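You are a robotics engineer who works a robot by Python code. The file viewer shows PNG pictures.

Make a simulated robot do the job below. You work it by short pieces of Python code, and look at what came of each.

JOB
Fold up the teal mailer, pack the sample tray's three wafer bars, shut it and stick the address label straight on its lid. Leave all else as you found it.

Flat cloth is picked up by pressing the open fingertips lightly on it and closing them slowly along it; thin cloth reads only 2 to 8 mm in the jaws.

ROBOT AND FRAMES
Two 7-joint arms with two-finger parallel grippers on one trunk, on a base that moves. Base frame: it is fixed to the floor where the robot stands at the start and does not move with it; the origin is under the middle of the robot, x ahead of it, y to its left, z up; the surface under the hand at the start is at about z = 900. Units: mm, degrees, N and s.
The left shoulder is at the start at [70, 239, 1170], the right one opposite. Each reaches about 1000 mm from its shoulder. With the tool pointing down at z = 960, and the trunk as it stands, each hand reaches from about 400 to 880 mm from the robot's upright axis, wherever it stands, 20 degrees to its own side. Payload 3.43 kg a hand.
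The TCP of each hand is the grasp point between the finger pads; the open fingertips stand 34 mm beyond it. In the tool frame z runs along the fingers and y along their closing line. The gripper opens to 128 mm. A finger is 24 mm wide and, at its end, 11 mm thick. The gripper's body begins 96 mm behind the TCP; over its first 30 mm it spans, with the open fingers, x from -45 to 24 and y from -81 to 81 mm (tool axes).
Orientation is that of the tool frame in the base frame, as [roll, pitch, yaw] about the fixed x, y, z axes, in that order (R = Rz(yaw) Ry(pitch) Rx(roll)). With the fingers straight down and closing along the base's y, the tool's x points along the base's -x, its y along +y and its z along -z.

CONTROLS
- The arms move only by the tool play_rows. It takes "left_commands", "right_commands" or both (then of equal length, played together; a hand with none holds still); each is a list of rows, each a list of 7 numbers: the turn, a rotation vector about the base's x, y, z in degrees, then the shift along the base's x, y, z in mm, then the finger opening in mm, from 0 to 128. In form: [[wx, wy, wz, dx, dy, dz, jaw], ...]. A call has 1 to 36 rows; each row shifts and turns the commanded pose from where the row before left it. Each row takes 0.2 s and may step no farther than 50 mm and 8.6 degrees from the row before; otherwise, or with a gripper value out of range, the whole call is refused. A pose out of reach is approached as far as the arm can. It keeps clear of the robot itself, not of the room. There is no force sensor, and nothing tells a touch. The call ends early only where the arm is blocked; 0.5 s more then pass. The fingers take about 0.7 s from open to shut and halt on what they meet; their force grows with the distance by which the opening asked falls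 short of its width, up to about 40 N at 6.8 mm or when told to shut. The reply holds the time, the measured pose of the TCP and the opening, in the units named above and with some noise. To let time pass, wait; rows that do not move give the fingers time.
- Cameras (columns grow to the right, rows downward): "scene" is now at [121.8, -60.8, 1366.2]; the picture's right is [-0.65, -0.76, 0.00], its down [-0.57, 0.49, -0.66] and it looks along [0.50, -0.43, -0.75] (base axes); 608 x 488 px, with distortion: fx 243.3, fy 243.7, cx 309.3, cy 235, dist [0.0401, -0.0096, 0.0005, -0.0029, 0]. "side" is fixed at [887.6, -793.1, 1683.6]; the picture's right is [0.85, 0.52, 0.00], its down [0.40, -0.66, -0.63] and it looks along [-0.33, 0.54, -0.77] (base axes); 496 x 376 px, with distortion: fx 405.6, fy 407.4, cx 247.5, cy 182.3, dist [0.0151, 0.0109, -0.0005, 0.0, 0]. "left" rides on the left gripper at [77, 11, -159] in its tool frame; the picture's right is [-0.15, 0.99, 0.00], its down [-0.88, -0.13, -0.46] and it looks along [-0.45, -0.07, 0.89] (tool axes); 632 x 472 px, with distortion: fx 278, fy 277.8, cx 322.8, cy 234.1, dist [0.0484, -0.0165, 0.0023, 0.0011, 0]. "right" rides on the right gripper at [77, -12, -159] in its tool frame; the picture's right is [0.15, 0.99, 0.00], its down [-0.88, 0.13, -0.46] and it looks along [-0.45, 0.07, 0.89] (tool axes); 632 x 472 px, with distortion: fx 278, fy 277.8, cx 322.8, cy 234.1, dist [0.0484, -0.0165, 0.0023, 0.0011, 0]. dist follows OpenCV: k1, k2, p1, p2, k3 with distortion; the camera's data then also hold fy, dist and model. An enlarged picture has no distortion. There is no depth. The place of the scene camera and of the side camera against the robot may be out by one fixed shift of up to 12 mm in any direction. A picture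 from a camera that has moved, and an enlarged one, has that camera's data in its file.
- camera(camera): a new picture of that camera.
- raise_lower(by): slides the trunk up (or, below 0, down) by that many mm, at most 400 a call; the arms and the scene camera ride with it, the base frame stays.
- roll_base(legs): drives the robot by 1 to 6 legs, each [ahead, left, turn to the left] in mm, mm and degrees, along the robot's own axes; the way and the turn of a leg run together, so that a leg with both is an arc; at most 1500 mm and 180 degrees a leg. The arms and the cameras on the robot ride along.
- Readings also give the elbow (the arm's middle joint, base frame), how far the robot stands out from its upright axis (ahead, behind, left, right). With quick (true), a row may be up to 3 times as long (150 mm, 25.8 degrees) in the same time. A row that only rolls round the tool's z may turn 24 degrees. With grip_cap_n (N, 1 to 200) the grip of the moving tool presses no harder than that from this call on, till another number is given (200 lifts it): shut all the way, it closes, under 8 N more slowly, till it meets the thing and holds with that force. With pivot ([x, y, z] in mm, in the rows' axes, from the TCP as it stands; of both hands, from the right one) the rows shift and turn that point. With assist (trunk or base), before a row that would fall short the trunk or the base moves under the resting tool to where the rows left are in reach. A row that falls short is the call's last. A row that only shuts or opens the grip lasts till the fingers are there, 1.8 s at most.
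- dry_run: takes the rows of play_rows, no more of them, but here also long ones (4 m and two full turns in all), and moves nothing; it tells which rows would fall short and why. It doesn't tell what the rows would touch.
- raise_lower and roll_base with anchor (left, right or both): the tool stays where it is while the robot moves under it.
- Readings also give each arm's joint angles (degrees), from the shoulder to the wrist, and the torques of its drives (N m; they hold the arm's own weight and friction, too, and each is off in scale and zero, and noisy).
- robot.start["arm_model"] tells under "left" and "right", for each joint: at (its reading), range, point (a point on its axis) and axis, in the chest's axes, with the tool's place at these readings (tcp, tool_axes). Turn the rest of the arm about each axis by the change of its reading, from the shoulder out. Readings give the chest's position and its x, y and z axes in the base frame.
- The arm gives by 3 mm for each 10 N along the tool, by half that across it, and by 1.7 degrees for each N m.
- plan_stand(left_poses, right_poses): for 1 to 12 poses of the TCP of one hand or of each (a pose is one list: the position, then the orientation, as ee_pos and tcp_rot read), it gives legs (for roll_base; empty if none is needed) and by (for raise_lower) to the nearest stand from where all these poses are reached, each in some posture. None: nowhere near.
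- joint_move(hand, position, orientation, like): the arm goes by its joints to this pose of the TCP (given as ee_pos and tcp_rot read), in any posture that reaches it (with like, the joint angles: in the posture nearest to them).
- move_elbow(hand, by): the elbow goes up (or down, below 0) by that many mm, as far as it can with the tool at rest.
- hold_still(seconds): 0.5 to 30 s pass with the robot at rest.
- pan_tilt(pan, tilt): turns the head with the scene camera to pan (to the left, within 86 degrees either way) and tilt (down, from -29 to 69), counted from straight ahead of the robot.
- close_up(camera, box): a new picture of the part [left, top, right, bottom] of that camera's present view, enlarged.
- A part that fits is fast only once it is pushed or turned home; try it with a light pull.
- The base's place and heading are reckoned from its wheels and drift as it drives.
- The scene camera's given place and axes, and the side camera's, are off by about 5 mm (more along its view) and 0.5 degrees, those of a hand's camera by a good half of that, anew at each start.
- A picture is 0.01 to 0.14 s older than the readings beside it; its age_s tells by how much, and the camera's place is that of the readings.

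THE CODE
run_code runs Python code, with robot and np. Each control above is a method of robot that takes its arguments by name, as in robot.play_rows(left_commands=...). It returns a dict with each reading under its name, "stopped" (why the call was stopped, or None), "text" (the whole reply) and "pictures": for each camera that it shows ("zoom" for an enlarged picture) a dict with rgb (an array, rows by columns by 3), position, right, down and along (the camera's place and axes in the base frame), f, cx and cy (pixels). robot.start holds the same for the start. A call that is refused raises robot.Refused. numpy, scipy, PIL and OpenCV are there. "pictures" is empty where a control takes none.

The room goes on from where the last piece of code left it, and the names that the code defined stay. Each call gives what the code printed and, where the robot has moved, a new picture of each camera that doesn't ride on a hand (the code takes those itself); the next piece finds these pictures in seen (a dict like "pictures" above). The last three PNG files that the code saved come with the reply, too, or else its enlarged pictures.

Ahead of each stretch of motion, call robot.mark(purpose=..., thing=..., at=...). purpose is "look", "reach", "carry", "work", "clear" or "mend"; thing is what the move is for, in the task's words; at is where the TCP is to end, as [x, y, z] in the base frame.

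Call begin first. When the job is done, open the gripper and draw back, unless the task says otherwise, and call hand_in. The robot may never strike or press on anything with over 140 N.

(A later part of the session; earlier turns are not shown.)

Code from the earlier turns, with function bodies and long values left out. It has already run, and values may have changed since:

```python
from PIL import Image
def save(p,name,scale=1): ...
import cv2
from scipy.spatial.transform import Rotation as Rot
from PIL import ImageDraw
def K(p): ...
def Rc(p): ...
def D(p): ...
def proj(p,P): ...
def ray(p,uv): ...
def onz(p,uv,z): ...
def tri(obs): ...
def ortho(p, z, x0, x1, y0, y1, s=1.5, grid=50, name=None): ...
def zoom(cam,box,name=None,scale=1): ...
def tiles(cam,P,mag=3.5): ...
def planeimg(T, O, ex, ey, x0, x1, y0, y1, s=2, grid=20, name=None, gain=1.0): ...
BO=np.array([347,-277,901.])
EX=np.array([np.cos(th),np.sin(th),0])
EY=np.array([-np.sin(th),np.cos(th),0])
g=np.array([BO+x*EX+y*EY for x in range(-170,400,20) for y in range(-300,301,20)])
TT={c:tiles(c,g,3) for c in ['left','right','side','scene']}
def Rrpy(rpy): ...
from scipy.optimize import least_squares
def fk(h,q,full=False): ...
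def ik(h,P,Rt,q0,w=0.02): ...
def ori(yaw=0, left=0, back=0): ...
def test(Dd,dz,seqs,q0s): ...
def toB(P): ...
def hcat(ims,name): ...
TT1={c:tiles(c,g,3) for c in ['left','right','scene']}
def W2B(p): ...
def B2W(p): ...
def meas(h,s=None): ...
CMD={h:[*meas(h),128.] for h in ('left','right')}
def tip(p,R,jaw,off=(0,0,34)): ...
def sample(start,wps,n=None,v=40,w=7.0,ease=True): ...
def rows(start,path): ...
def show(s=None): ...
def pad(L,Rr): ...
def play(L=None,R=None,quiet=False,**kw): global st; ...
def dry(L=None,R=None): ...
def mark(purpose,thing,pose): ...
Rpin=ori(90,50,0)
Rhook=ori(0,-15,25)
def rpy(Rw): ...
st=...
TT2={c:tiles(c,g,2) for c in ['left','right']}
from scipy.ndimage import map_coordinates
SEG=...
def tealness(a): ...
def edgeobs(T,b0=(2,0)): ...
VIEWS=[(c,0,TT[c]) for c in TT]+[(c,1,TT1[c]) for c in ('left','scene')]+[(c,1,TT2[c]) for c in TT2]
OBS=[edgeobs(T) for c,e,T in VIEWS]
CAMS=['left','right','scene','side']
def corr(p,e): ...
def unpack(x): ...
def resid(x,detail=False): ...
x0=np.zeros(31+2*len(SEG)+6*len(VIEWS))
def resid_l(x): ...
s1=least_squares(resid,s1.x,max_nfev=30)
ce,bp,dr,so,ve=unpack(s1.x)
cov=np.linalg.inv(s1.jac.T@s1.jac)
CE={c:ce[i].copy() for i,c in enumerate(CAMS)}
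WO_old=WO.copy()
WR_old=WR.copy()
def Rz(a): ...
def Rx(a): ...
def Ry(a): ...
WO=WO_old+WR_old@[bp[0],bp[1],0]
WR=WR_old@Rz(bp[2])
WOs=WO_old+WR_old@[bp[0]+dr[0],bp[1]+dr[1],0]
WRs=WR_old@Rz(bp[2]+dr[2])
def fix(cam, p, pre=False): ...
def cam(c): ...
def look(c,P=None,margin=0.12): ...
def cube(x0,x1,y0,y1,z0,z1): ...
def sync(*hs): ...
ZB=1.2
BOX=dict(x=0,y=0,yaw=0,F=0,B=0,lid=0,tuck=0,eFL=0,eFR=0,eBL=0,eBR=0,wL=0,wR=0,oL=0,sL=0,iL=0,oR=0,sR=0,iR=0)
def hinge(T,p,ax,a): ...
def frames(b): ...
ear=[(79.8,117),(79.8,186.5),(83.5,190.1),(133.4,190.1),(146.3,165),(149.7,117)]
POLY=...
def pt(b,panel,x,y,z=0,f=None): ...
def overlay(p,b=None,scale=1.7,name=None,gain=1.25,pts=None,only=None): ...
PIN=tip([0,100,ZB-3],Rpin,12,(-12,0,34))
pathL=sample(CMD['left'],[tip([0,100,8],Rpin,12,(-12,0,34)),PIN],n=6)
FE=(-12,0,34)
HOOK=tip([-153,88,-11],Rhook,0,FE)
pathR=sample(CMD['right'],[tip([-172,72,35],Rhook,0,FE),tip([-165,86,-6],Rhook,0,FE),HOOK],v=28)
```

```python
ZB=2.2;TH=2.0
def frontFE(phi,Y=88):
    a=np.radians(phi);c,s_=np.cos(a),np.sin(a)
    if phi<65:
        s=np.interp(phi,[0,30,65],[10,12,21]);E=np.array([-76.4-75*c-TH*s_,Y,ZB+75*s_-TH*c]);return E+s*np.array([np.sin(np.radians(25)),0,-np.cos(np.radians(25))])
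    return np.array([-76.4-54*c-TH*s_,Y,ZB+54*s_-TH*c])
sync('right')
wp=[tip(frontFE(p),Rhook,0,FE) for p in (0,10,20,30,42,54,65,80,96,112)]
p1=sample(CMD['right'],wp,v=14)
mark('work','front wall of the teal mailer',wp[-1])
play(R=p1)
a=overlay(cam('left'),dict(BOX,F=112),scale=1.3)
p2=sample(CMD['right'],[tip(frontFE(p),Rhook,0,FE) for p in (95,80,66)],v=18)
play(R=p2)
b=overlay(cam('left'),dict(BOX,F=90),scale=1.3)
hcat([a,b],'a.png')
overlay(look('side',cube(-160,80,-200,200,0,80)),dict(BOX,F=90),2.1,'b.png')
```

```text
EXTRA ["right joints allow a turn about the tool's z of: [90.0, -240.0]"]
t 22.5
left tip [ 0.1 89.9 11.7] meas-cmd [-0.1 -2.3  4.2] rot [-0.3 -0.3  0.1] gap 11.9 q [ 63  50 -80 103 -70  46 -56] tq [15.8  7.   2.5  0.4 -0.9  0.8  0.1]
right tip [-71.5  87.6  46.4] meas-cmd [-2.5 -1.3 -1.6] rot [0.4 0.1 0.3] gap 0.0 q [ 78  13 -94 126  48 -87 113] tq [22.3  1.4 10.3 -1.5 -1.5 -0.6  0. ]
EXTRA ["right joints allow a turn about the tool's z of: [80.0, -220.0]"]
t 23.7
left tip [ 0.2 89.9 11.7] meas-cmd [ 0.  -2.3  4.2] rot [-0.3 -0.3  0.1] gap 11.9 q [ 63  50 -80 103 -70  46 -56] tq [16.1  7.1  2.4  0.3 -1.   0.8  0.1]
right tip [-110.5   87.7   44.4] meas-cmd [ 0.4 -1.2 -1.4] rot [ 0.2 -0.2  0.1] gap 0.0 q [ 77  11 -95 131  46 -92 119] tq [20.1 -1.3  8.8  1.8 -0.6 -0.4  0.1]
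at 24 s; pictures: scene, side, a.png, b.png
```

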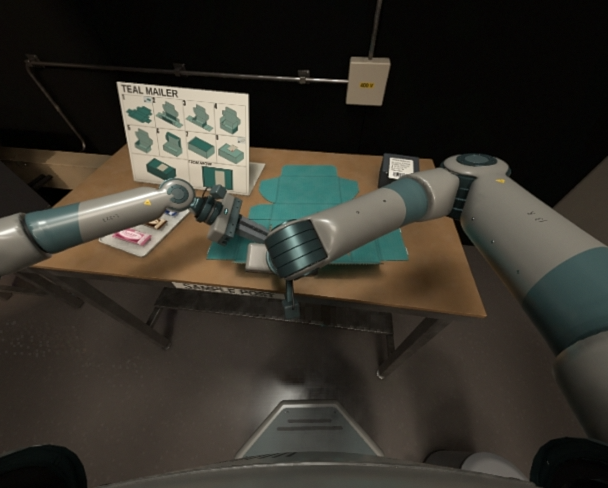

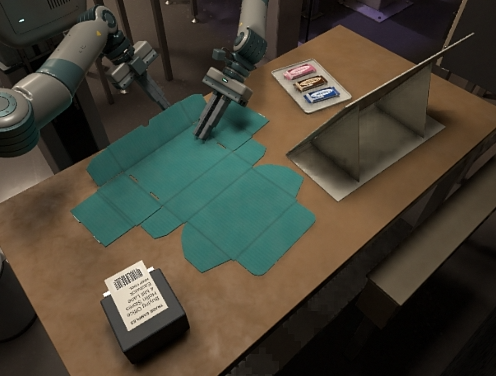

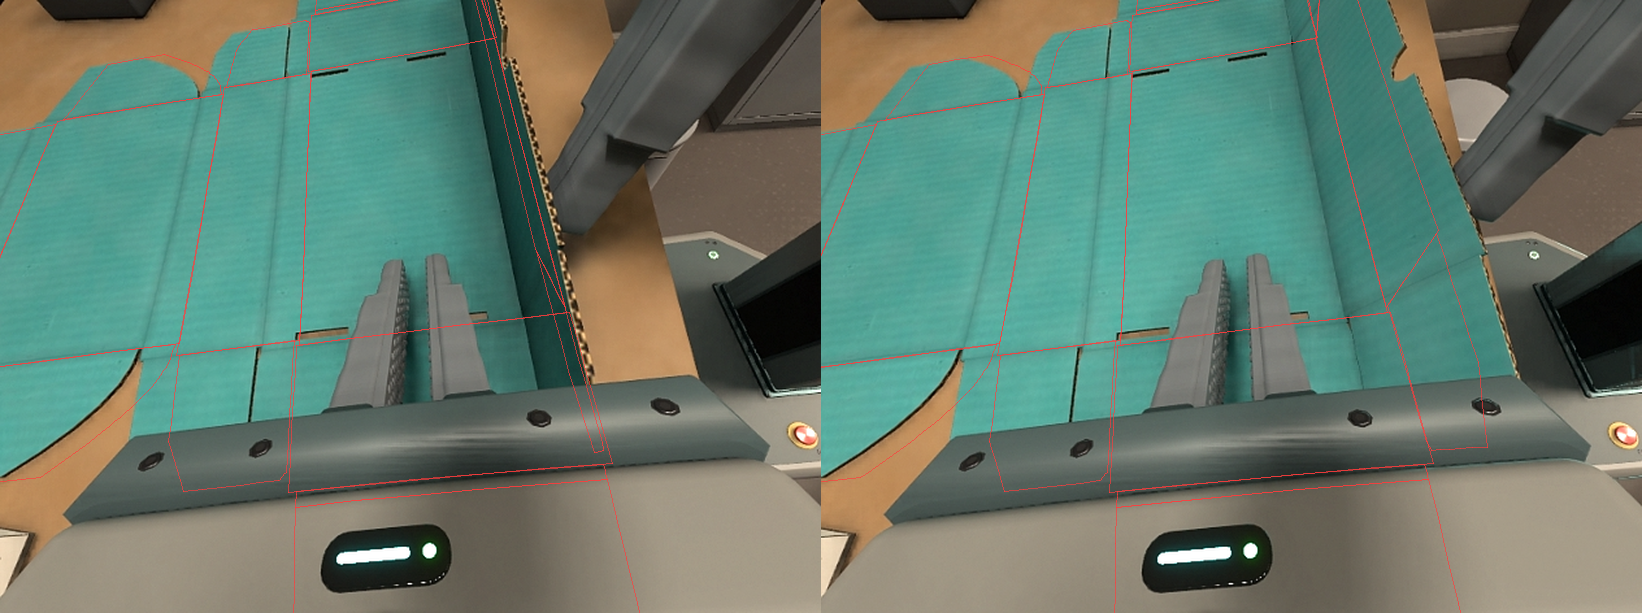

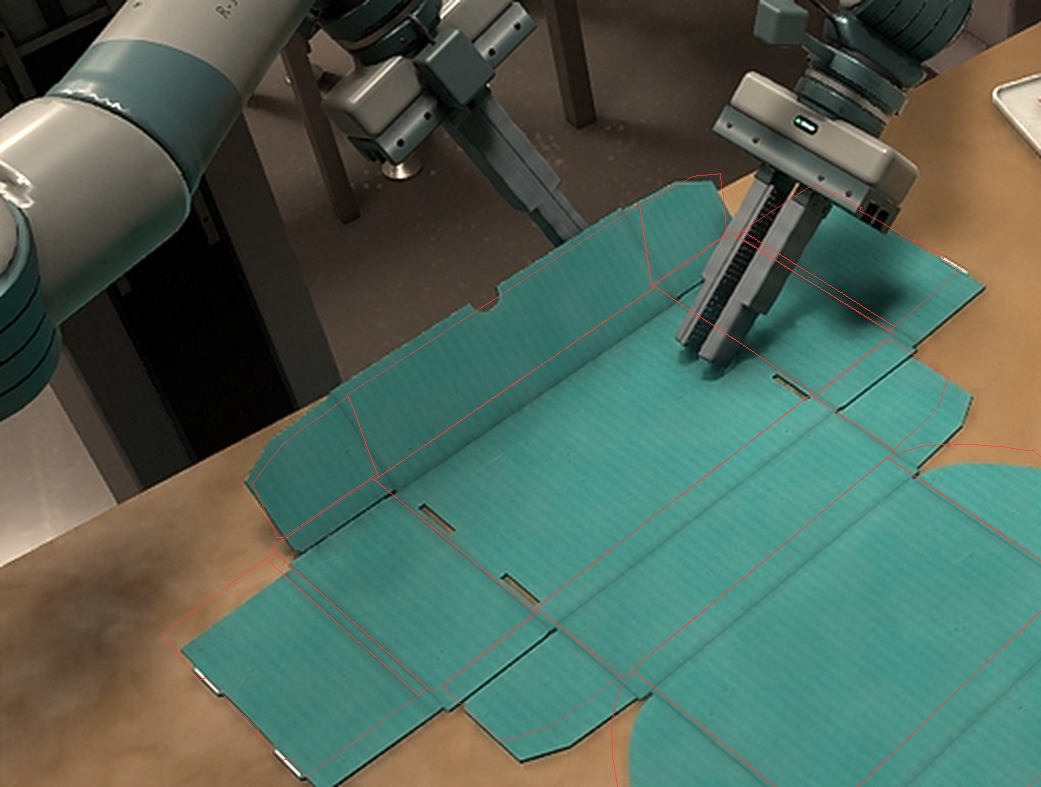

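```python
from matplotlib.path import Path as MPath
```

```text
Traceback (most recent call last):
  File "code22", line 2, in <module>
    from matplotlib.path import Path as MPath
ModuleNotFoundError: No module named 'matplotlib'
at 24 s; pictures: none, as the robot has not moved
```

```python
def inpoly(pl,Q):
    pl=np.array(pl,float);x,y=Q[:,0],Q[:,1];c=np.zeros(len(Q),bool)
    for a,b in zip(pl,np.roll(pl,-1,0)):
        if a[1]!=b[1]: c^=((a[1]>y)!=(b[1]>y))&(x<(b[0]-a[0])*(y-a[1])/(b[1]-a[1])+a[0])
    return c
def handboxes(h):
    p,R=meas(h);gp=st[h+'_finger_gap']/2
    return [(p,R,np.array(lo,float),np.array(hi,float)) for lo,hi in [((-14,gp-2,-100),(14,gp+18,36)),((-14,-gp-18,-100),(14,-gp+2,36)),((-47,-82,-150),(26,82,-96)),((-50,-50,-300),(50,50,-150))]]
def visible(p,P,b,f,own):
    o=np.array(p['position']);vis=np.ones(len(P),bool)
    for k,pl in POLY.items():
        Ti=np.linalg.inv(f[k]);a=(Ti@np.r_[o,1])[:3];Q=P@Ti[:3,:3].T+Ti[:3,3]
        with np.errstate(all='ignore'): t=(a[2]+1)/(a[2]-Q[:,2])
        X=a+t[:,None]*(Q-a);dist=(1-t)*np.linalg.norm(Q-a,axis=1)
        vis&=~((t>0)&(dist>4)&inpoly(pl,X[:,:2])&(own!=k))
    for h in ('left','right'):
        for c,R,lo,hi in handboxes(h):
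            a=(o-c)@R;d=(P-c)@R-a
            if (a>lo).all() and (a<hi).all(): continue
            with np.errstate(all='ignore'): t0=(lo-a)/d;t1=(hi-a)/d
            tn=np.minimum(t0,t1).max(1);tf=np.maximum(t0,t1).min(1)
            vis&=~((tn<tf)&(tn<1)&(tf>0))
    return vis
FREE={'F':[2],'tuck':[1,2,3,4,5,6,7]}
for n in 'LR':
    FREE['eF'+n]=[0,2,3,4];FREE['eB'+n]=[0,2,3,4];FREE['w'+n]=[1,2,3,4,5,6,7];FREE['o'+n]=[0,2];FREE['i'+n]=[0,1,5,9,10]
def esamples(panels=None,step=7):
    S=[]
    for k,idx in FREE.items():
        if panels and k not in panels: continue
        pl=np.array(POLY[k],float);cen=pl.mean(0)
        for i in idx:
            a,c=pl[i],pl[(i+1)%len(pl)];L=np.linalg.norm(c-a);d=(c-a)/L;n=np.array([-d[1],d[0]]);n*=np.sign(n@((a+c)/2-cen))
            m=max(1,int(L/step))
            for u in (np.arange(m)+.5)/m:
                q=a+u*(c-a)
                if k=='F' and abs(q[1])<13: continue
                S.append((k,q,d,n))
    return S
def fit(b,keys,pics,panels=None,ranges=(10,6,3,2),verbose=True):
    b=dict(b);S=esamples(panels);own=np.array([s[0] for s in S])
    loc=np.array([[*s[1],0,1] for s in S]);dl=np.array([[*s[2],0,0] for s in S]);nl=np.array([[*s[3],0,0] for s in S])
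    def world(b,L):
        f=frames(b);return np.einsum('nij,nj->ni',np.array([f[k] for k in own]),L)[:,:3]
    for rg in ranges:
        f=frames(b);obs=[]
        for p in pics:
            N=world(b,np.tile([0,0,1.,0],(len(S),1)));P=world(b,loc);o=np.array(p['position'])
            cs=((o-P)*N).sum(1)/np.linalg.norm(o-P,axis=1);L=loc.copy();L[:,2]=np.where(cs>0,0,-TH);P=world(b,L)
            uv=proj(p,P);dd=proj(p,P+world(b,dl))-uv;nn=proj(p,P+world(b,nl))-uv
            n2=np.stack([-dd[:,1],dd[:,0]],1);n2/=np.linalg.norm(n2,axis=1,keepdims=True)+1e-9;n2*=np.sign((n2*nn).sum(1))[:,None]
            ppm=p['f']/np.linalg.norm(o-P,axis=1);H,W=p['rgb'].shape[:2]
            ok=visible(p,P,b,f,own)&(uv[:,0]>4)&(uv[:,0]<W-4)&(uv[:,1]>4)&(uv[:,1]<H-4)&(np.abs(cs)>.12)
            a=cv2.GaussianBlur(p['rgb'].astype(np.float32),(0,0),.7);te=np.maximum(a[...,1]-a[...,0],0)
            ids=[];tg=[]
            for i in np.where(ok)[0]:
                ts=np.arange(-rg*ppm[i]-2,rg*ppm[i]+2,.25);Q=uv[i]+ts[:,None]*n2[i]
                v=map_coordinates(te,[Q[:,1],Q[:,0]],order=1,mode='nearest');gr=(v[:-8]-v[8:]);w=gr*np.exp(-(ts[4:-4]/(1.5*rg*ppm[i]))**2)
                j=np.argmax(w)
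                if gr[j]>5 and 0<j<len(w)-1: ids.append(i);tg.append(Q[j+4])
            if ids: obs.append((p,np.array(ids),np.array(tg),n2[ids],ppm[ids],L))
        x0=np.array([b.get(k,0) for k in keys],float)
        def res(x):
            bb=dict(b,**dict(zip(keys,x)))
            return np.concatenate([((proj(p,world(bb,L)[ids])-tg)*n2).sum(1)/ppm for p,ids,tg,n2,ppm,L in obs]+[(x-x0)*.02])
        s=least_squares(res,x0,loss='cauchy',f_scale=max(rg/5,.4));b.update(zip(keys,map(float,s.x)))
    if verbose:
        sd=np.sqrt(np.diag(np.linalg.pinv(s.jac.T@s.jac)))*.7
        print({k:(round(b[k],1),round(float(e),1)) for k,e in zip(keys,sd)},'n',[len(o[1]) for o in obs],'med',np.median(np.abs(s.fun)).round(2))
    return b
ps=[cam('left'),look('side',cube(-160,380,-280,280,0,80),0.02),look('scene',cube(-160,380,-280,280,0,80),0.02),cam('right')]
BOX=fit(dict(BOX,x=17,F=70),['x','y','yaw','F','eFL','eFR'],ps)
hcat([overlay(ps[0],BOX,1.3),overlay(ps[1],BOX,1.7)],'a.png')
p,R=meas('right');f=frames(BOX)
for y in (-11,11): print((np.linalg.inv(f['F'])@np.r_[p+R@[-12,y,34],1]))
overlay(ps[3],BOX,1.6,'b.png',2)
```

```text
{'x': (20.0, 0.1), 'y': (0.2, 0.2), 'yaw': (-0.7, 0.0), 'F': (56.6, 0.3), 'eFL': (0.8, 0.4), 'eFR': (1.8, 0.8)} n [113, 291, 153, 36] med 0.58
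[-137.52   74.72  -11.89    1.  ]
[-143.06   95.93  -10.11    1.  ]
at 24 s; pictures: a.png, b.png
```

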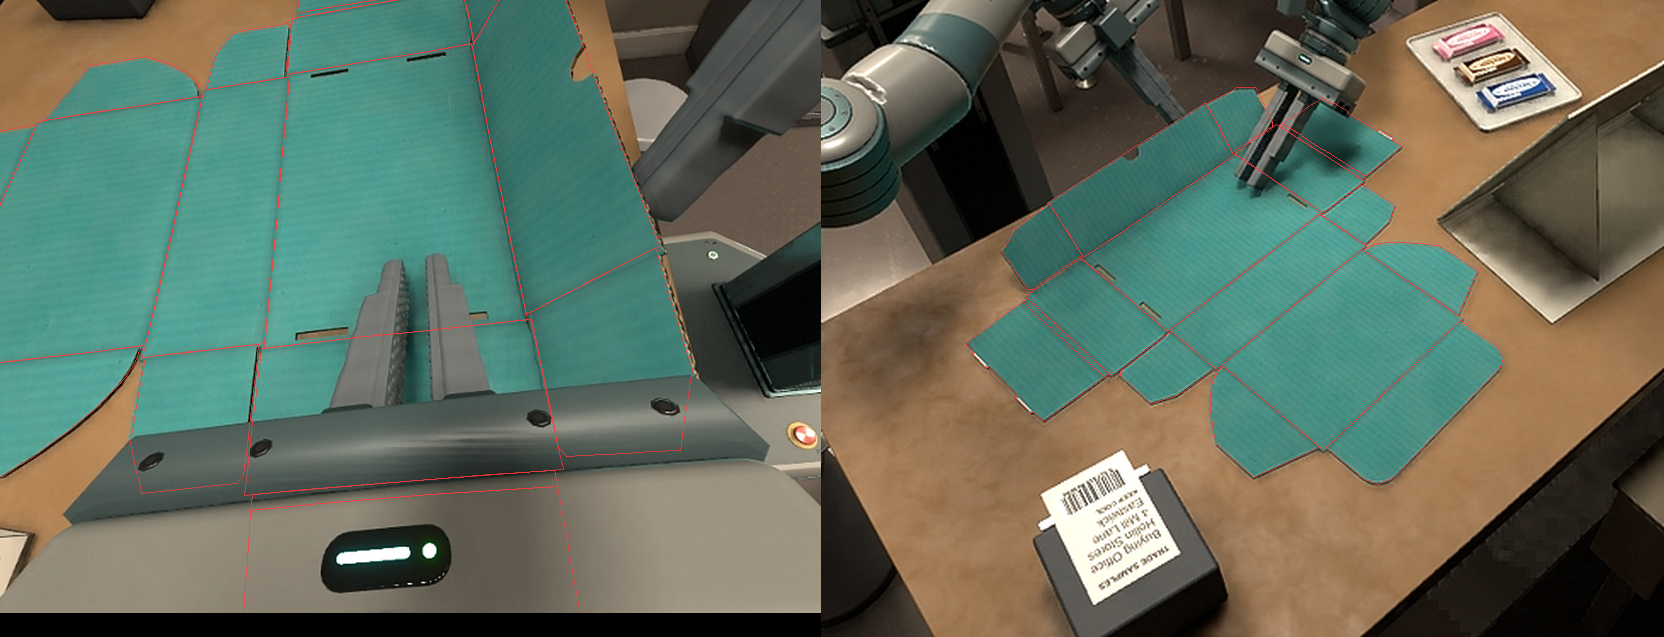

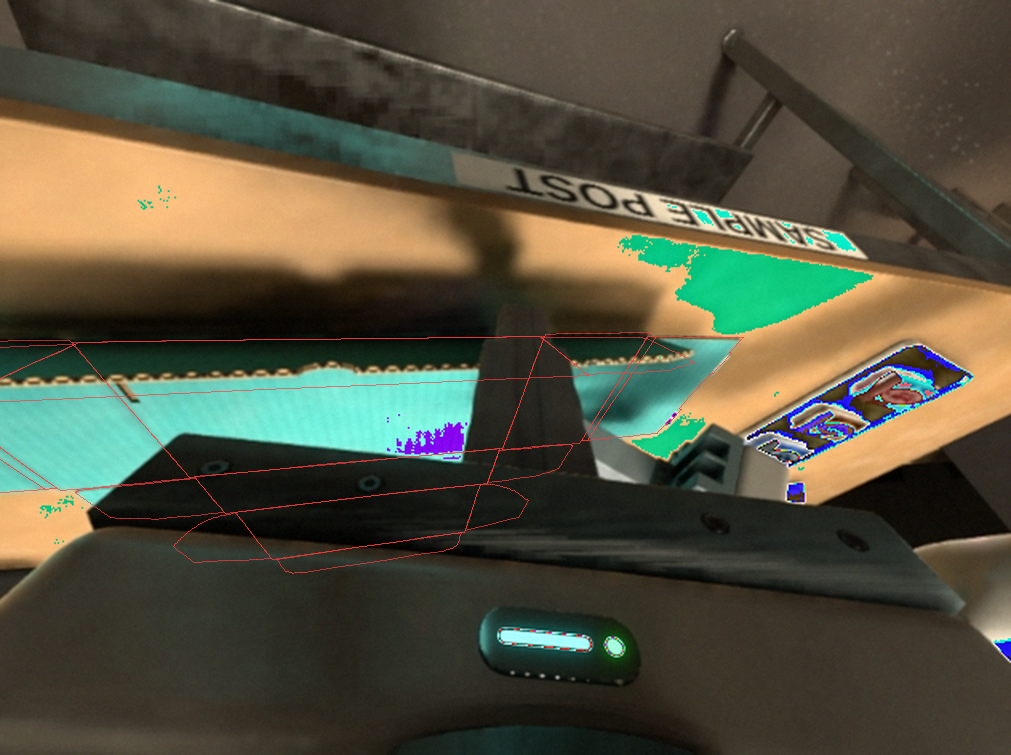

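```python
def overlay_fix(): pass
_ov=overlay
def overlay(p,b=None,scale=1.7,name=None,gain=1.25,pts=None,only=None): return _ov(p,b,scale,name,float(gain),pts,only)
def hb(h,jaw):
    g_=jaw/2;cy=11 if h=='left' else -12
    return {'f+':((-12,g_,-12),(12,g_+11,34)),'f-':((-12,-g_-11,-12),(12,-g_,34)),'F+':((-13,g_,-96),(13,g_+17,-12)),'F-':((-13,-g_-17,-96),(13,-g_,-12)),
     'body':((-24,-max(67,g_+17),-148),(24,max(67,g_+17),-96)),'bump':((-45,-22,-148),(-24,22,-108)),'neck':((-36,-36,-200),(36,36,-148)),'wrist':((-52,-52,-290),(52,52,-195)),'cam':((58,cy-20,-195),(102,cy+20,-145))}
def sdbox(Q,lo,hi):
    lo=np.array(lo,float);hi=np.array(hi,float);d=np.abs(Q-(lo+hi)/2)-(hi-lo)/2
    return np.linalg.norm(np.maximum(d,0),axis=1)+np.minimum(d.max(1),0)
PG={}
for k,pl in POLY.items():
    a=np.array(pl,float);G=np.array([[x,y] for x in np.arange(a[:,0].min(),a[:,0].max(),4) for y in np.arange(a[:,1].min(),a[:,1].max(),4)])
    E=np.concatenate([np.linspace(u,v,int(np.linalg.norm(u-v)/2)+2) for u,v in zip(a,np.roll(a,-1,0))]);G=np.r_[G[inpoly(pl,G)],E]
    PG[k]=np.c_[G,np.full(len(G),-1.),np.ones(len(G))]
def clear(h,pose,b,lim=12,skip=()):
    f=frames(b);out={}
    B=hb(h,pose[2])
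    for k,G in PG.items():
        if k in skip: continue
        Q=((G@f[k].T)[:,:3]-pose[0])@pose[1]
        d=min((sdbox(Q,*bx).min()-1,n) for n,bx in B.items())
        if d[0]<lim: out[k]=(round(float(d[0]),1),d[1])
    zt=min((min((pose[0]+pose[1]@c)[2] for c in cube(lo[0],hi[0],lo[1],hi[1],lo[2],hi[2])),n) for n,(lo,hi) in B.items())
    if zt[0]<lim: out['table']=(round(float(zt[0]),1),zt[1])
    return out
def handpts(h,pose):
    P=[]
    for lo,hi in hb(h,pose[2]).values():
        ax=[np.linspace(a,c,max(2,int((c-a)/10)+1)) for a,c in zip(lo,hi)];P.append(np.stack(np.meshgrid(*ax),-1).reshape(-1,3))
    return np.concatenate(P)@pose[1].T+pose[0]
def hh(L,R):
    Q=(handpts('left',L)-R[0])@R[1];return round(float(min(sdbox(Q,*bx).min() for bx in hb('right',R[2]).values())),1)
def check(L=None,R=None,b=None,lim=8,skip=(),every=1):
    b=b or BOX;L,R,n=pad(L,R)
    for i in list(range(0,n,every)):
        l=L[i] if L else CMD['left'];r_=R[i] if R else CMD['right'];bb=b[min(i,len(b)-1)] if isinstance(b,list) else b
        cl=clear('left',l,bb,lim,skip) if L else {};cr=clear('right',r_,bb,lim,skip) if R else {};d=hh(l,r_)
        if cl or cr or d<25: print(i,'L',cl,'R',cr,'hh',d)
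def inbox(pose,b=None):
    b=b or BOX;M=Rz(b['yaw']);return [M@pose[0]+[b['x'],b['y'],0],M@pose[1],pose[2]]
Rpin3=Ry(3)@Rpin
print(Rpin[:,1])
FAR=(-12,-69.5,34)   # low edge of the far fingertip at full opening
print(Rpin3@FAR,Rpin3@[-12,69.5,34])
PIN=inbox(tip([8,96,ZB-8],Rpin3,128,FAR))
up1=tip([-4,104,60],Rpin,14,(-12,0,34));up2=tip([-30,108,84],Rpin3,80,(-12,0,34));up3=inbox(tip([6,104,66],Rpin3,128,FAR));dn=inbox(tip([8,96,10],Rpin3,128,FAR))
pathL=sample(CMD['left'],[up1,up2,up3,dn,PIN],v=24)
sync('right')
pathR=sample(CMD['right'],[inbox(tip(frontFE(66,52)+[-20,0,-6],Rhook,0,FE))],n=3)
check(pathL,pathR)
dry(pathL,pathR)
for F in (110,125,140): print(F,clear('left',PIN,dict(BOX,F=F)),hh(PIN,inbox(tip(frontFE(F,52),Rhook,0,FE))))
```

```text
[-1.  0. -0.]
[ 67.78 -18.33 -34.64] [-71.03 -18.33 -27.37]
0 L {} R {'F': (7.3, 'f+')} hh 83.4
1 L {} R {'F': (8.0, 'f+')} hh 82.9
7 L {'F': (6.4, 'f+'), 'eFL': (7.4, 'f+')} R {} hh 27.0
8 L {'F': (4.3, 'f+'), 'eFL': (5.2, 'f+')} R {} hh 18.6
9 L {'base': (0.6, 'f-'), 'F': (4.1, 'F+'), 'eFL': (4.1, 'F+'), 'table': (2.7, 'f-')} R {} hh 19.9
10 L {'base': (-5.5, 'f-'), 'eFL': (4.2, 'F+'), 'table': (-6.1, 'f-')} R {} hh 25.1
every row is in reach
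110 {'base': (-5.5, 'f-'), 'oL': (8.8, 'f-'), 'table': (-6.1, 'f-')} 52.6
125 {'base': (-5.5, 'f-'), 'oL': (8.8, 'f-'), 'table': (-6.1, 'f-')} 61.0
140 {'base': (-5.5, 'f-'), 'oL': (8.8, 'f-'), 'table': (-6.1, 'f-')} 52.5
at 24 s; pictures: scene, side
```

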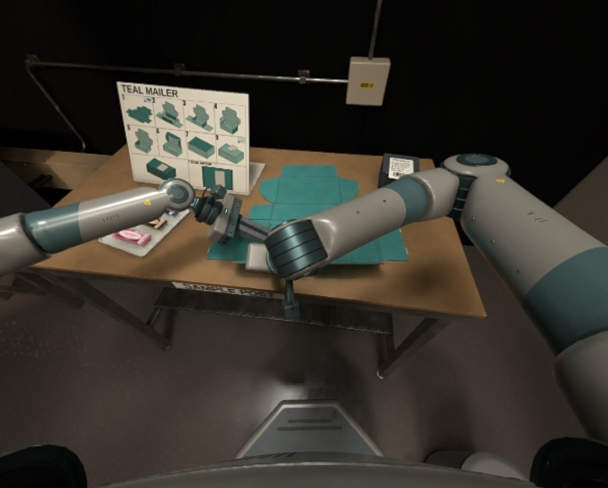

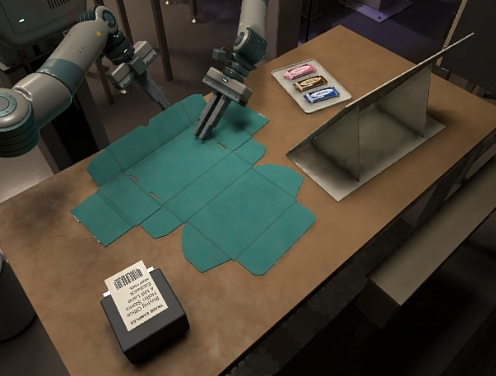

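```python
up2=tip([-30,108,88],Rpin3,100,(-12,0,34));up3=inbox(tip([4,104,70],Rpin3,128,FAR));dn=inbox(tip([6,96,10],Rpin3,128,FAR));PIN=inbox(tip([7,96,ZB-8],Rpin3,128,FAR))
pathL=sample(CMD['left'],[up1,up2,up3,dn,PIN],v=20)
pathR=sample(CMD['right'],[inbox(tip(frontFE(66,46)+[-19,0,-7],Rhook,0,FE))],n=4)
mark('reach','teal mailer (hold its floor down)',PIN)
play(pathL,pathR)
p,R=meas('left');print('far',p+R@FAR,'near',p+R@[-12,69.5,34])
def allpics(c=cube(-160,380,-280,280,0,80)): return [cam('left'),look('side',c,0.02),look('scene',c,0.02),cam('right')]
ps=allpics()
BOX=fit(BOX,['x','y','yaw','F'],ps,ranges=(5,3,2))
hcat([overlay(ps[0],BOX,1.3),overlay(ps[1],BOX,1.7)],'a.png')
```

```text
EXTRA ["left joints allow a turn about the tool's z of: [120.0, -290.0]", "right joints allow a turn about the tool's z of: [80.0, -360.0]"]
t 27.6
left tip [-38.1  88.6  12.8] meas-cmd [ 1.9 -0.4  5.6] rot [-0.6 -2.  -0. ] gap 128.2 q [ 62  52 -81 109 -72  45 -52] tq [13.9  8.1  0.9 -0.1 -0.4  1.5  0.8]
right tip [-108.3   48.    39.2] meas-cmd [ 1.1 -0.3  0.5] rot [-0.1  0.  -0.3] gap 0.0 q [ 77  16 -96 134  45 -92 119] tq [21.   0.4  8.9  1.3 -0.5 -0.3 -0. ]
far [31.27 95.27  2.32] near [-107.69   97.14    4.79]
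{'x': (32.2, 0.1), 'y': (-11.3, 0.2), 'yaw': (1.0, 0.0), 'F': (49.3, 0.3)} n [101, 321, 145, 31] med 0.55
at 28 s; pictures: scene, side, a.png
```

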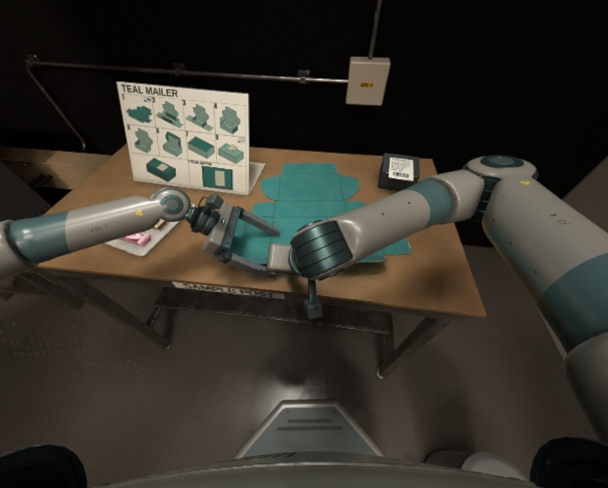

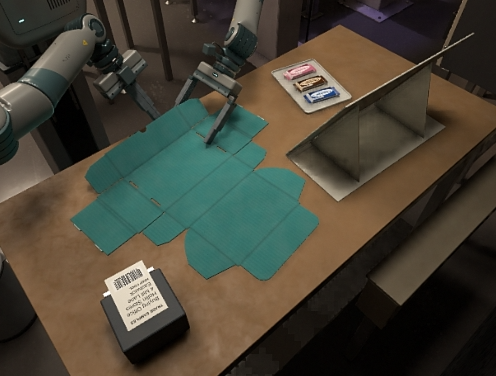

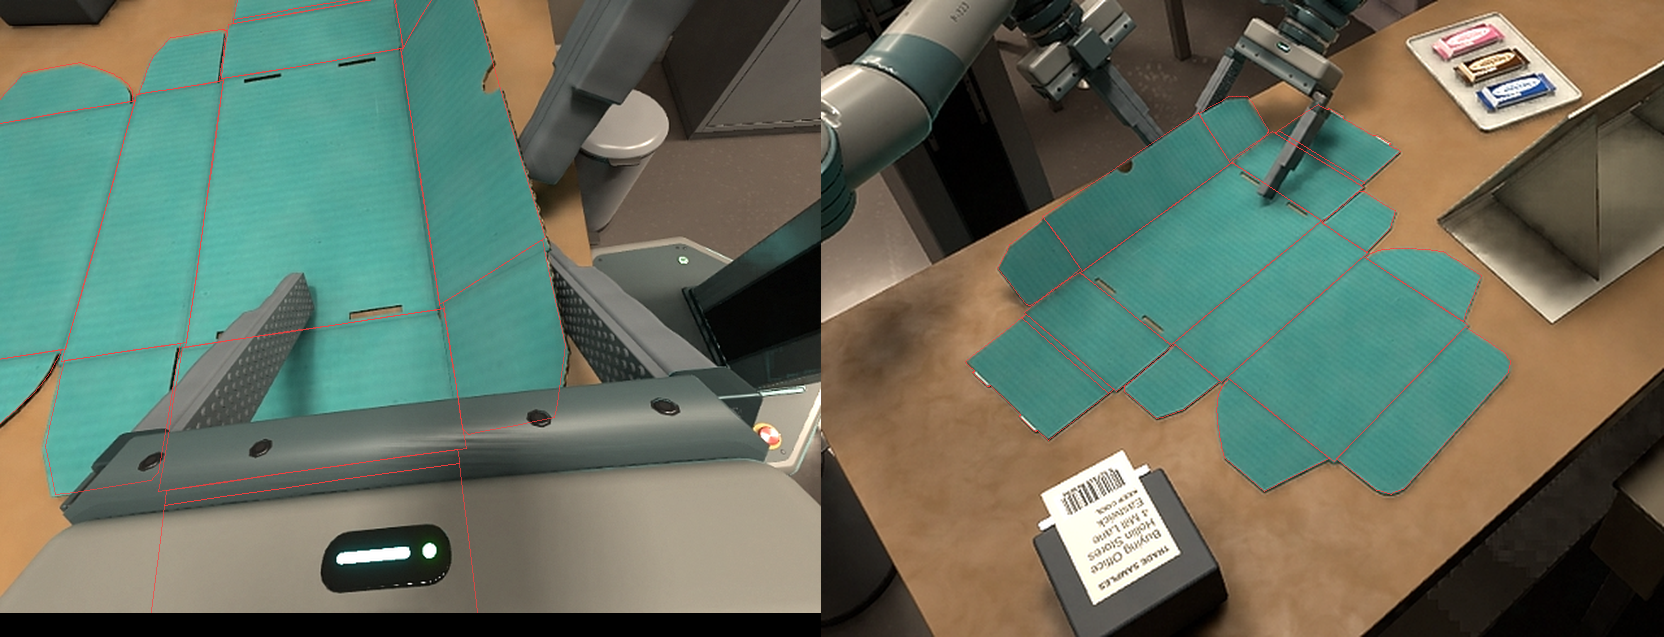

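```python
sync('right')
Yp=58
wp=[inbox(tip(frontFE(p,Yp),Rhook,0,FE)) for p in (66,80,96,112,129)]
p1=sample(CMD['right'],wp,v=14)
mark('work','front wall of the teal mailer',wp[-1])
play(R=p1)
ps=allpics()
B1=fit(dict(BOX,F=125),['x','y','yaw','F'],ps,ranges=(10,5,3,2))
hcat([overlay(ps[0],B1,1.3),overlay(ps[1],B1,1.7)],'a.png')
```

```text
EXTRA ["right joints allow a turn about the tool's z of: [110.0, -330.0]"]
t 29.7
left tip [-37.8  88.7  12.8] meas-cmd [ 2.2 -0.3  5.6] rot [-0.5 -2.   0.1] gap 128.1 q [ 62  52 -81 109 -72  45 -52] tq [13.5  7.9  1.3  0.4 -0.2  1.5  0.7]
right tip [-23.8  45.6  40.2] meas-cmd [ 0.2 -0.8 -0.1] rot [-0.2  0.5  0.3] gap 0.0 q [ 79  20 -94 122  50 -80 104] tq [23.3  1.7 10.1 -1.  -1.6 -0.4  0. ]
{'x': (35.2, 0.1), 'y': (-12.1, 0.2), 'yaw': (1.6, 0.0), 'F': (129.1, 0.2)} n [114, 232, 132, 59] med 0.59
at 30 s; pictures: scene, side, a.png
```

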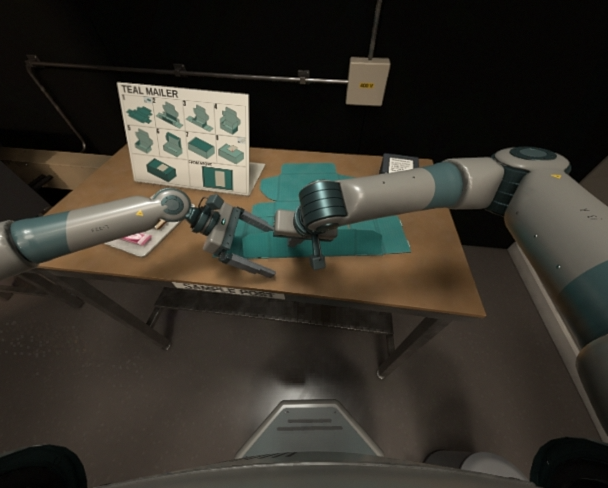

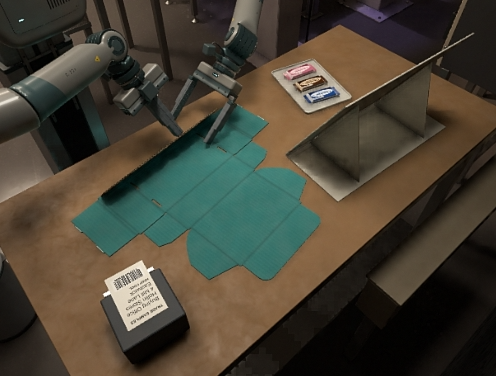

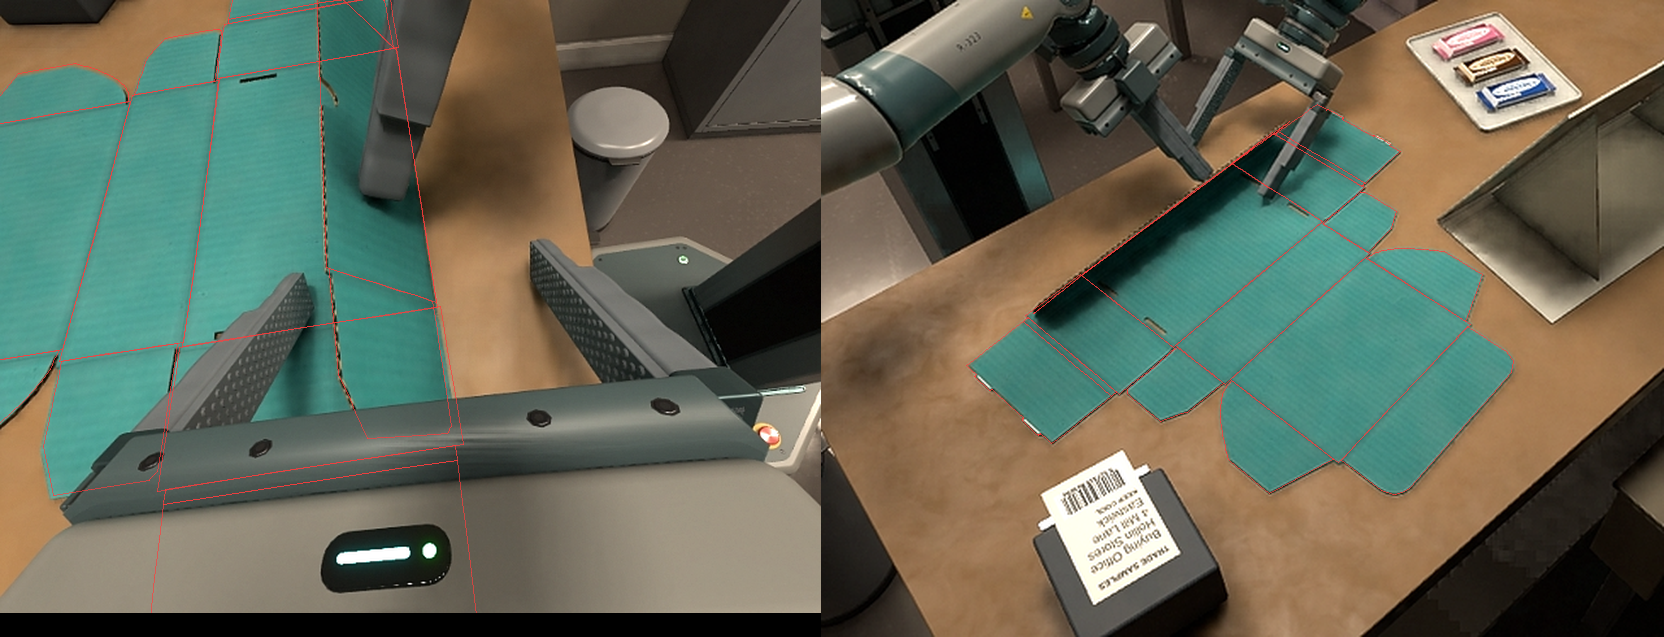

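```python
BOX=B1
wp=[inbox(tip(frontFE(p,Yp),Rhook,0,FE)) for p in (105,85)]+[inbox(tip([-112,Yp-4,56],Rhook,0,FE))]
mark('clear','front wall of the teal mailer',wp[-1])
play(R=sample(CMD['right'],wp,v=22))
ps=allpics()
BOX=fit(dict(BOX,F=88),['x','y','yaw','F'],ps,ranges=(12,6,3,2))
st=robot.hold_still(seconds=2)
ps=allpics()
BOX=fit(BOX,['x','y','yaw','F'],ps,ranges=(6,3,2))
hcat([overlay(ps[0],BOX,1.3),overlay(ps[1],BOX,1.7)],'a.png')
```

```text
EXTRA ["right joints allow a turn about the tool's z of: [90.0, -350.0]"]
t 31.5
left tip [-37.8  88.6  12.8] meas-cmd [ 2.2 -0.3  5.6] rot [-0.6 -2.   0.1] gap 128.1 q [ 62  52 -81 109 -72  45 -52] tq [13.7  7.4  1.2 -0.  -0.2  1.6  0.8]
right tip [-88.5  39.7  49.9] meas-cmd [ 0.7  0.4 -1.1] rot [-0.  -0.1  0.5] gap 0.0 q [ 80  19 -95 133  48 -87 113] tq [20.2 -0.4  9.   1.6 -0.4 -0.2  0.1]
{'x': (35.3, 0.1), 'y': (-11.6, 0.2), 'yaw': (1.7, 0.0), 'F': (65.9, 0.2)} n [97, 315, 135, 47] med 0.54
{'x': (35.4, 0.1), 'y': (-11.5, 0.2), 'yaw': (1.7, 0.0), 'F': (65.8, 0.2)} n [97, 313, 135, 46] med 0.53
at 33 s; pictures: scene, side, a.png
```

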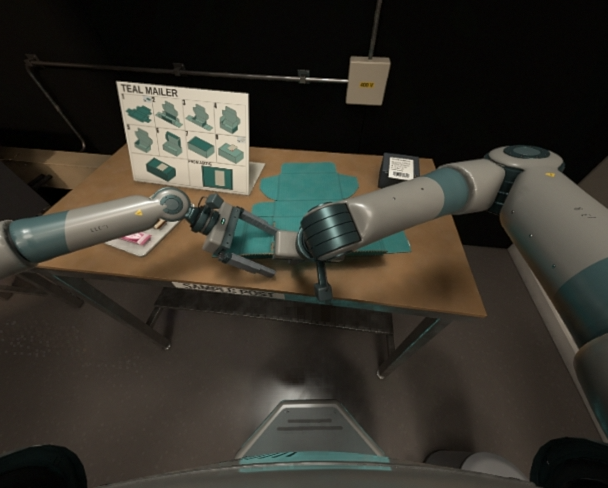

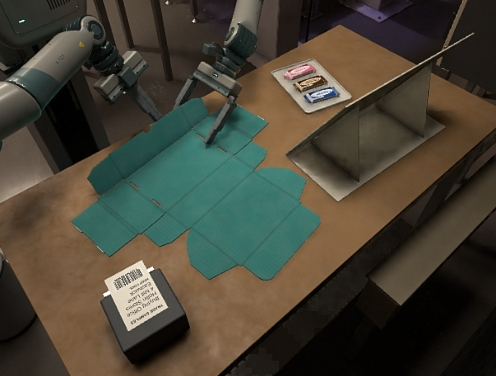

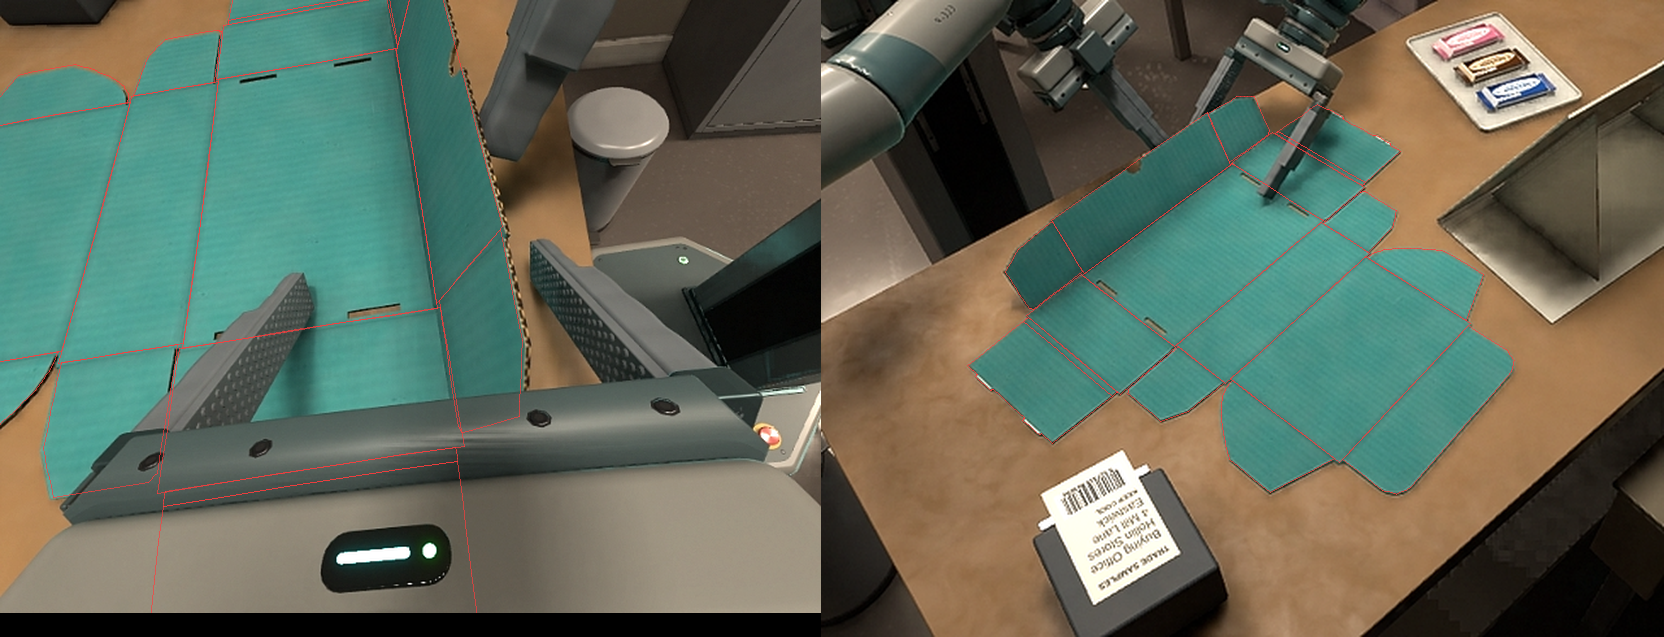

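```python
c0=CMD['left']
def sh(pose,d,jaw=None): return [pose[0]+np.array(d,float),pose[1],pose[2] if jaw is None else float(jaw)]
PIN=sh(c0,[19,-4,0])
pathL=[sh(c0,[0,0,7]),sh(c0,[5,-1,14]),sh(c0,[16,-4,13]),sh(c0,[19,-4,6]),PIN,PIN]
def Rf(phi): return ori(0,np.interp(phi,[90,175],[-15,-6]),np.interp(phi,[90,175],[25,3]))
sync('right')
Yp=55
wp=[inbox(tip(frontFE(p,Yp),Rf(p),0,FE)) for p in (70,88,104,120,136,152)]
pathR=[CMD['right']]*5+sample(CMD['right'],wp,v=18)
print(hh(PIN,inbox(tip(frontFE(175,Yp),Rf(175),0,FE))),clear('left',PIN,dict(BOX,F=175)))
mark('work','front wall of the teal mailer',wp[-1])
play(pathL,pathR)
ps=allpics()
B1=fit(dict(BOX,F=152),['x','y','yaw','F'],ps,ranges=(10,5,3,2))
hcat([overlay(ps[0],B1,1.3),overlay(ps[1],B1,1.7)],'a.png')
```

```text
39.4 {'base': (-5.9, 'f-'), 'F': (10.6, 'f-'), 'oL': (4.4, 'f-'), 'table': (-6.1, 'f-')}
EXTRA ["left joints allow a turn about the tool's z of: [120.0, -290.0]", "right joints allow a turn about the tool's z of: [100.0, -260.0]"]
t 36.6
left tip [-20.8  81.4  12.6] meas-cmd [ 0.3 -3.6  5.4] rot [-0.5 -1.8  0. ] gap 128.1 q [ 63  50 -81 106 -70  46 -54] tq [15.2  6.9  2.1 -0.  -0.2  1.3  0.6]
right tip [-8.4 43.1 35.3] meas-cmd [-0.6  0.8  7.8] rot [-0.1  0.2 -0.5] gap 0.0 q [ 82  17 -92 106  73 -80  90] tq [20.9  0.5  7.3 -2.6 -1.6  0.4  0.1]
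{'x': (38.2, 0.1), 'y': (-10.5, 0.1), 'yaw': (1.7, 0.0), 'F': (144.8, 0.1)} n [101, 289, 139, 58] med 0.51
at 37 s; pictures: scene, side, a.png
```

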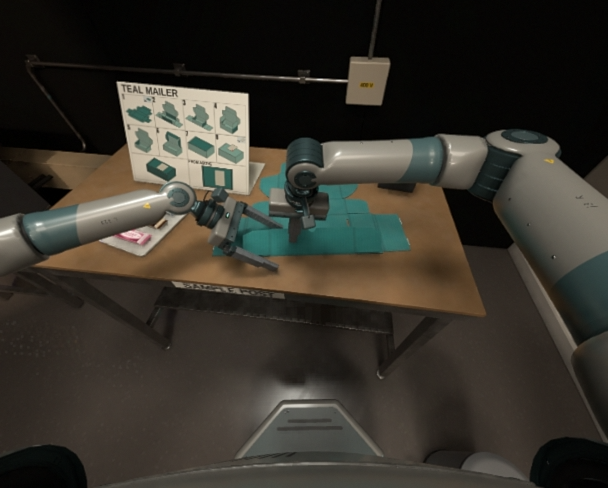

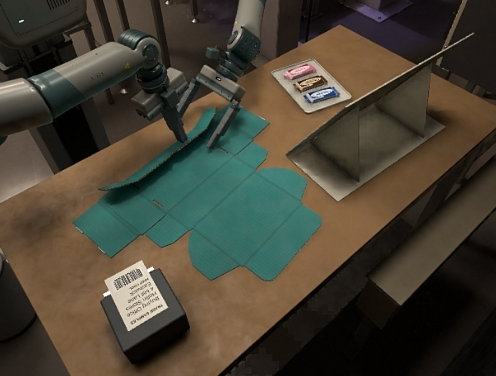

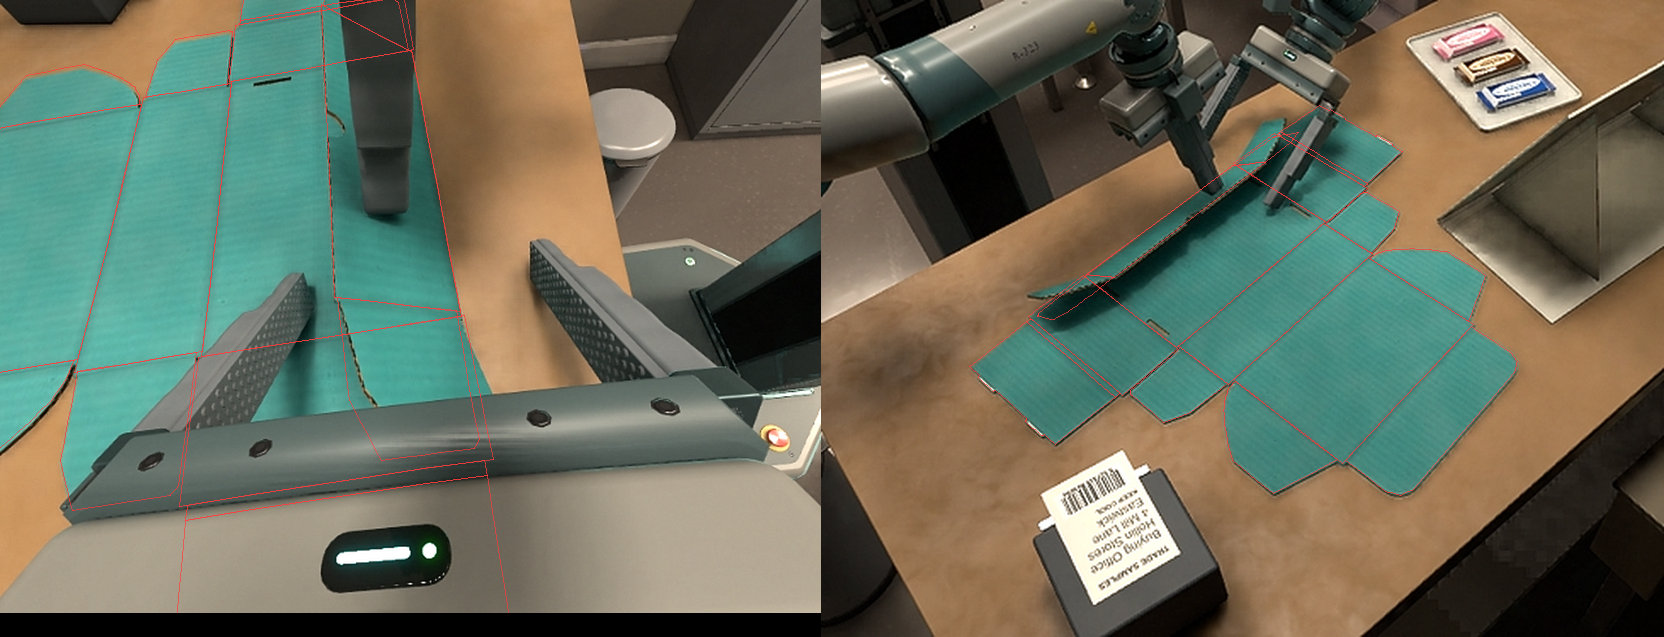

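```python
B1=fit(dict(B1,eFL=-18,eFR=-18),['x','y','yaw','F','eFL','eFR'],ps,ranges=(8,5,3,2))
BOX=B1
wp=[inbox(tip(frontFE(p,Yp),Rf(p),0,FE)) for p in (140,120,100,82)]+[inbox(tip([-114,Yp-8,60],Rf(80),0,FE))]
mark('clear','front wall of the teal mailer',wp[-1])
play(R=sample(CMD['right'],wp,v=24))
ps=allpics()
BOX=fit(dict(BOX,F=72,eFL=-5,eFR=-5),['x','y','yaw','F','eFL','eFR'],ps,ranges=(12,6,3,2))
hcat([overlay(ps[0],BOX,1.3),overlay(ps[1],BOX,1.7)],'a.png')
```

```text
{'x': (38.4, 0.1), 'y': (-10.7, 0.1), 'yaw': (1.7, 0.0), 'F': (144.7, 0.1), 'eFL': (-15.9, 0.4), 'eFR': (-17.7, 0.3)} n [106, 309, 141, 64] med 0.48
EXTRA ["right joints allow a turn about the tool's z of: [90.0, -350.0]"]
t 39.1
left tip [-19.3  81.5  13.6] meas-cmd [ 1.8 -3.5  6.4] rot [-0.5 -1.8  0. ] gap 128.1 q [ 63  50 -81 106 -70  46 -54] tq [14.8  7.2  1.6  0.3 -0.3  1.3  0.7]
right tip [-88.9  31.8  55.5] meas-cmd [-1.  -1.4  0.5] rot [-0.   0.1 -0.2] gap 0.0 q [ 80  20 -94 134  49 -87 113] tq [20.6  0.1  8.8  0.9 -0.4 -0.1  0.1]
{'x': (39.2, 0.1), 'y': (-11.3, 0.2), 'yaw': (1.9, 0.0), 'F': (77.8, 0.2), 'eFL': (-6.4, 0.5), 'eFR': (-3.5, 0.4)} n [101, 325, 112, 36] med 0.53
at 39 s; pictures: scene, side, a.png
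```

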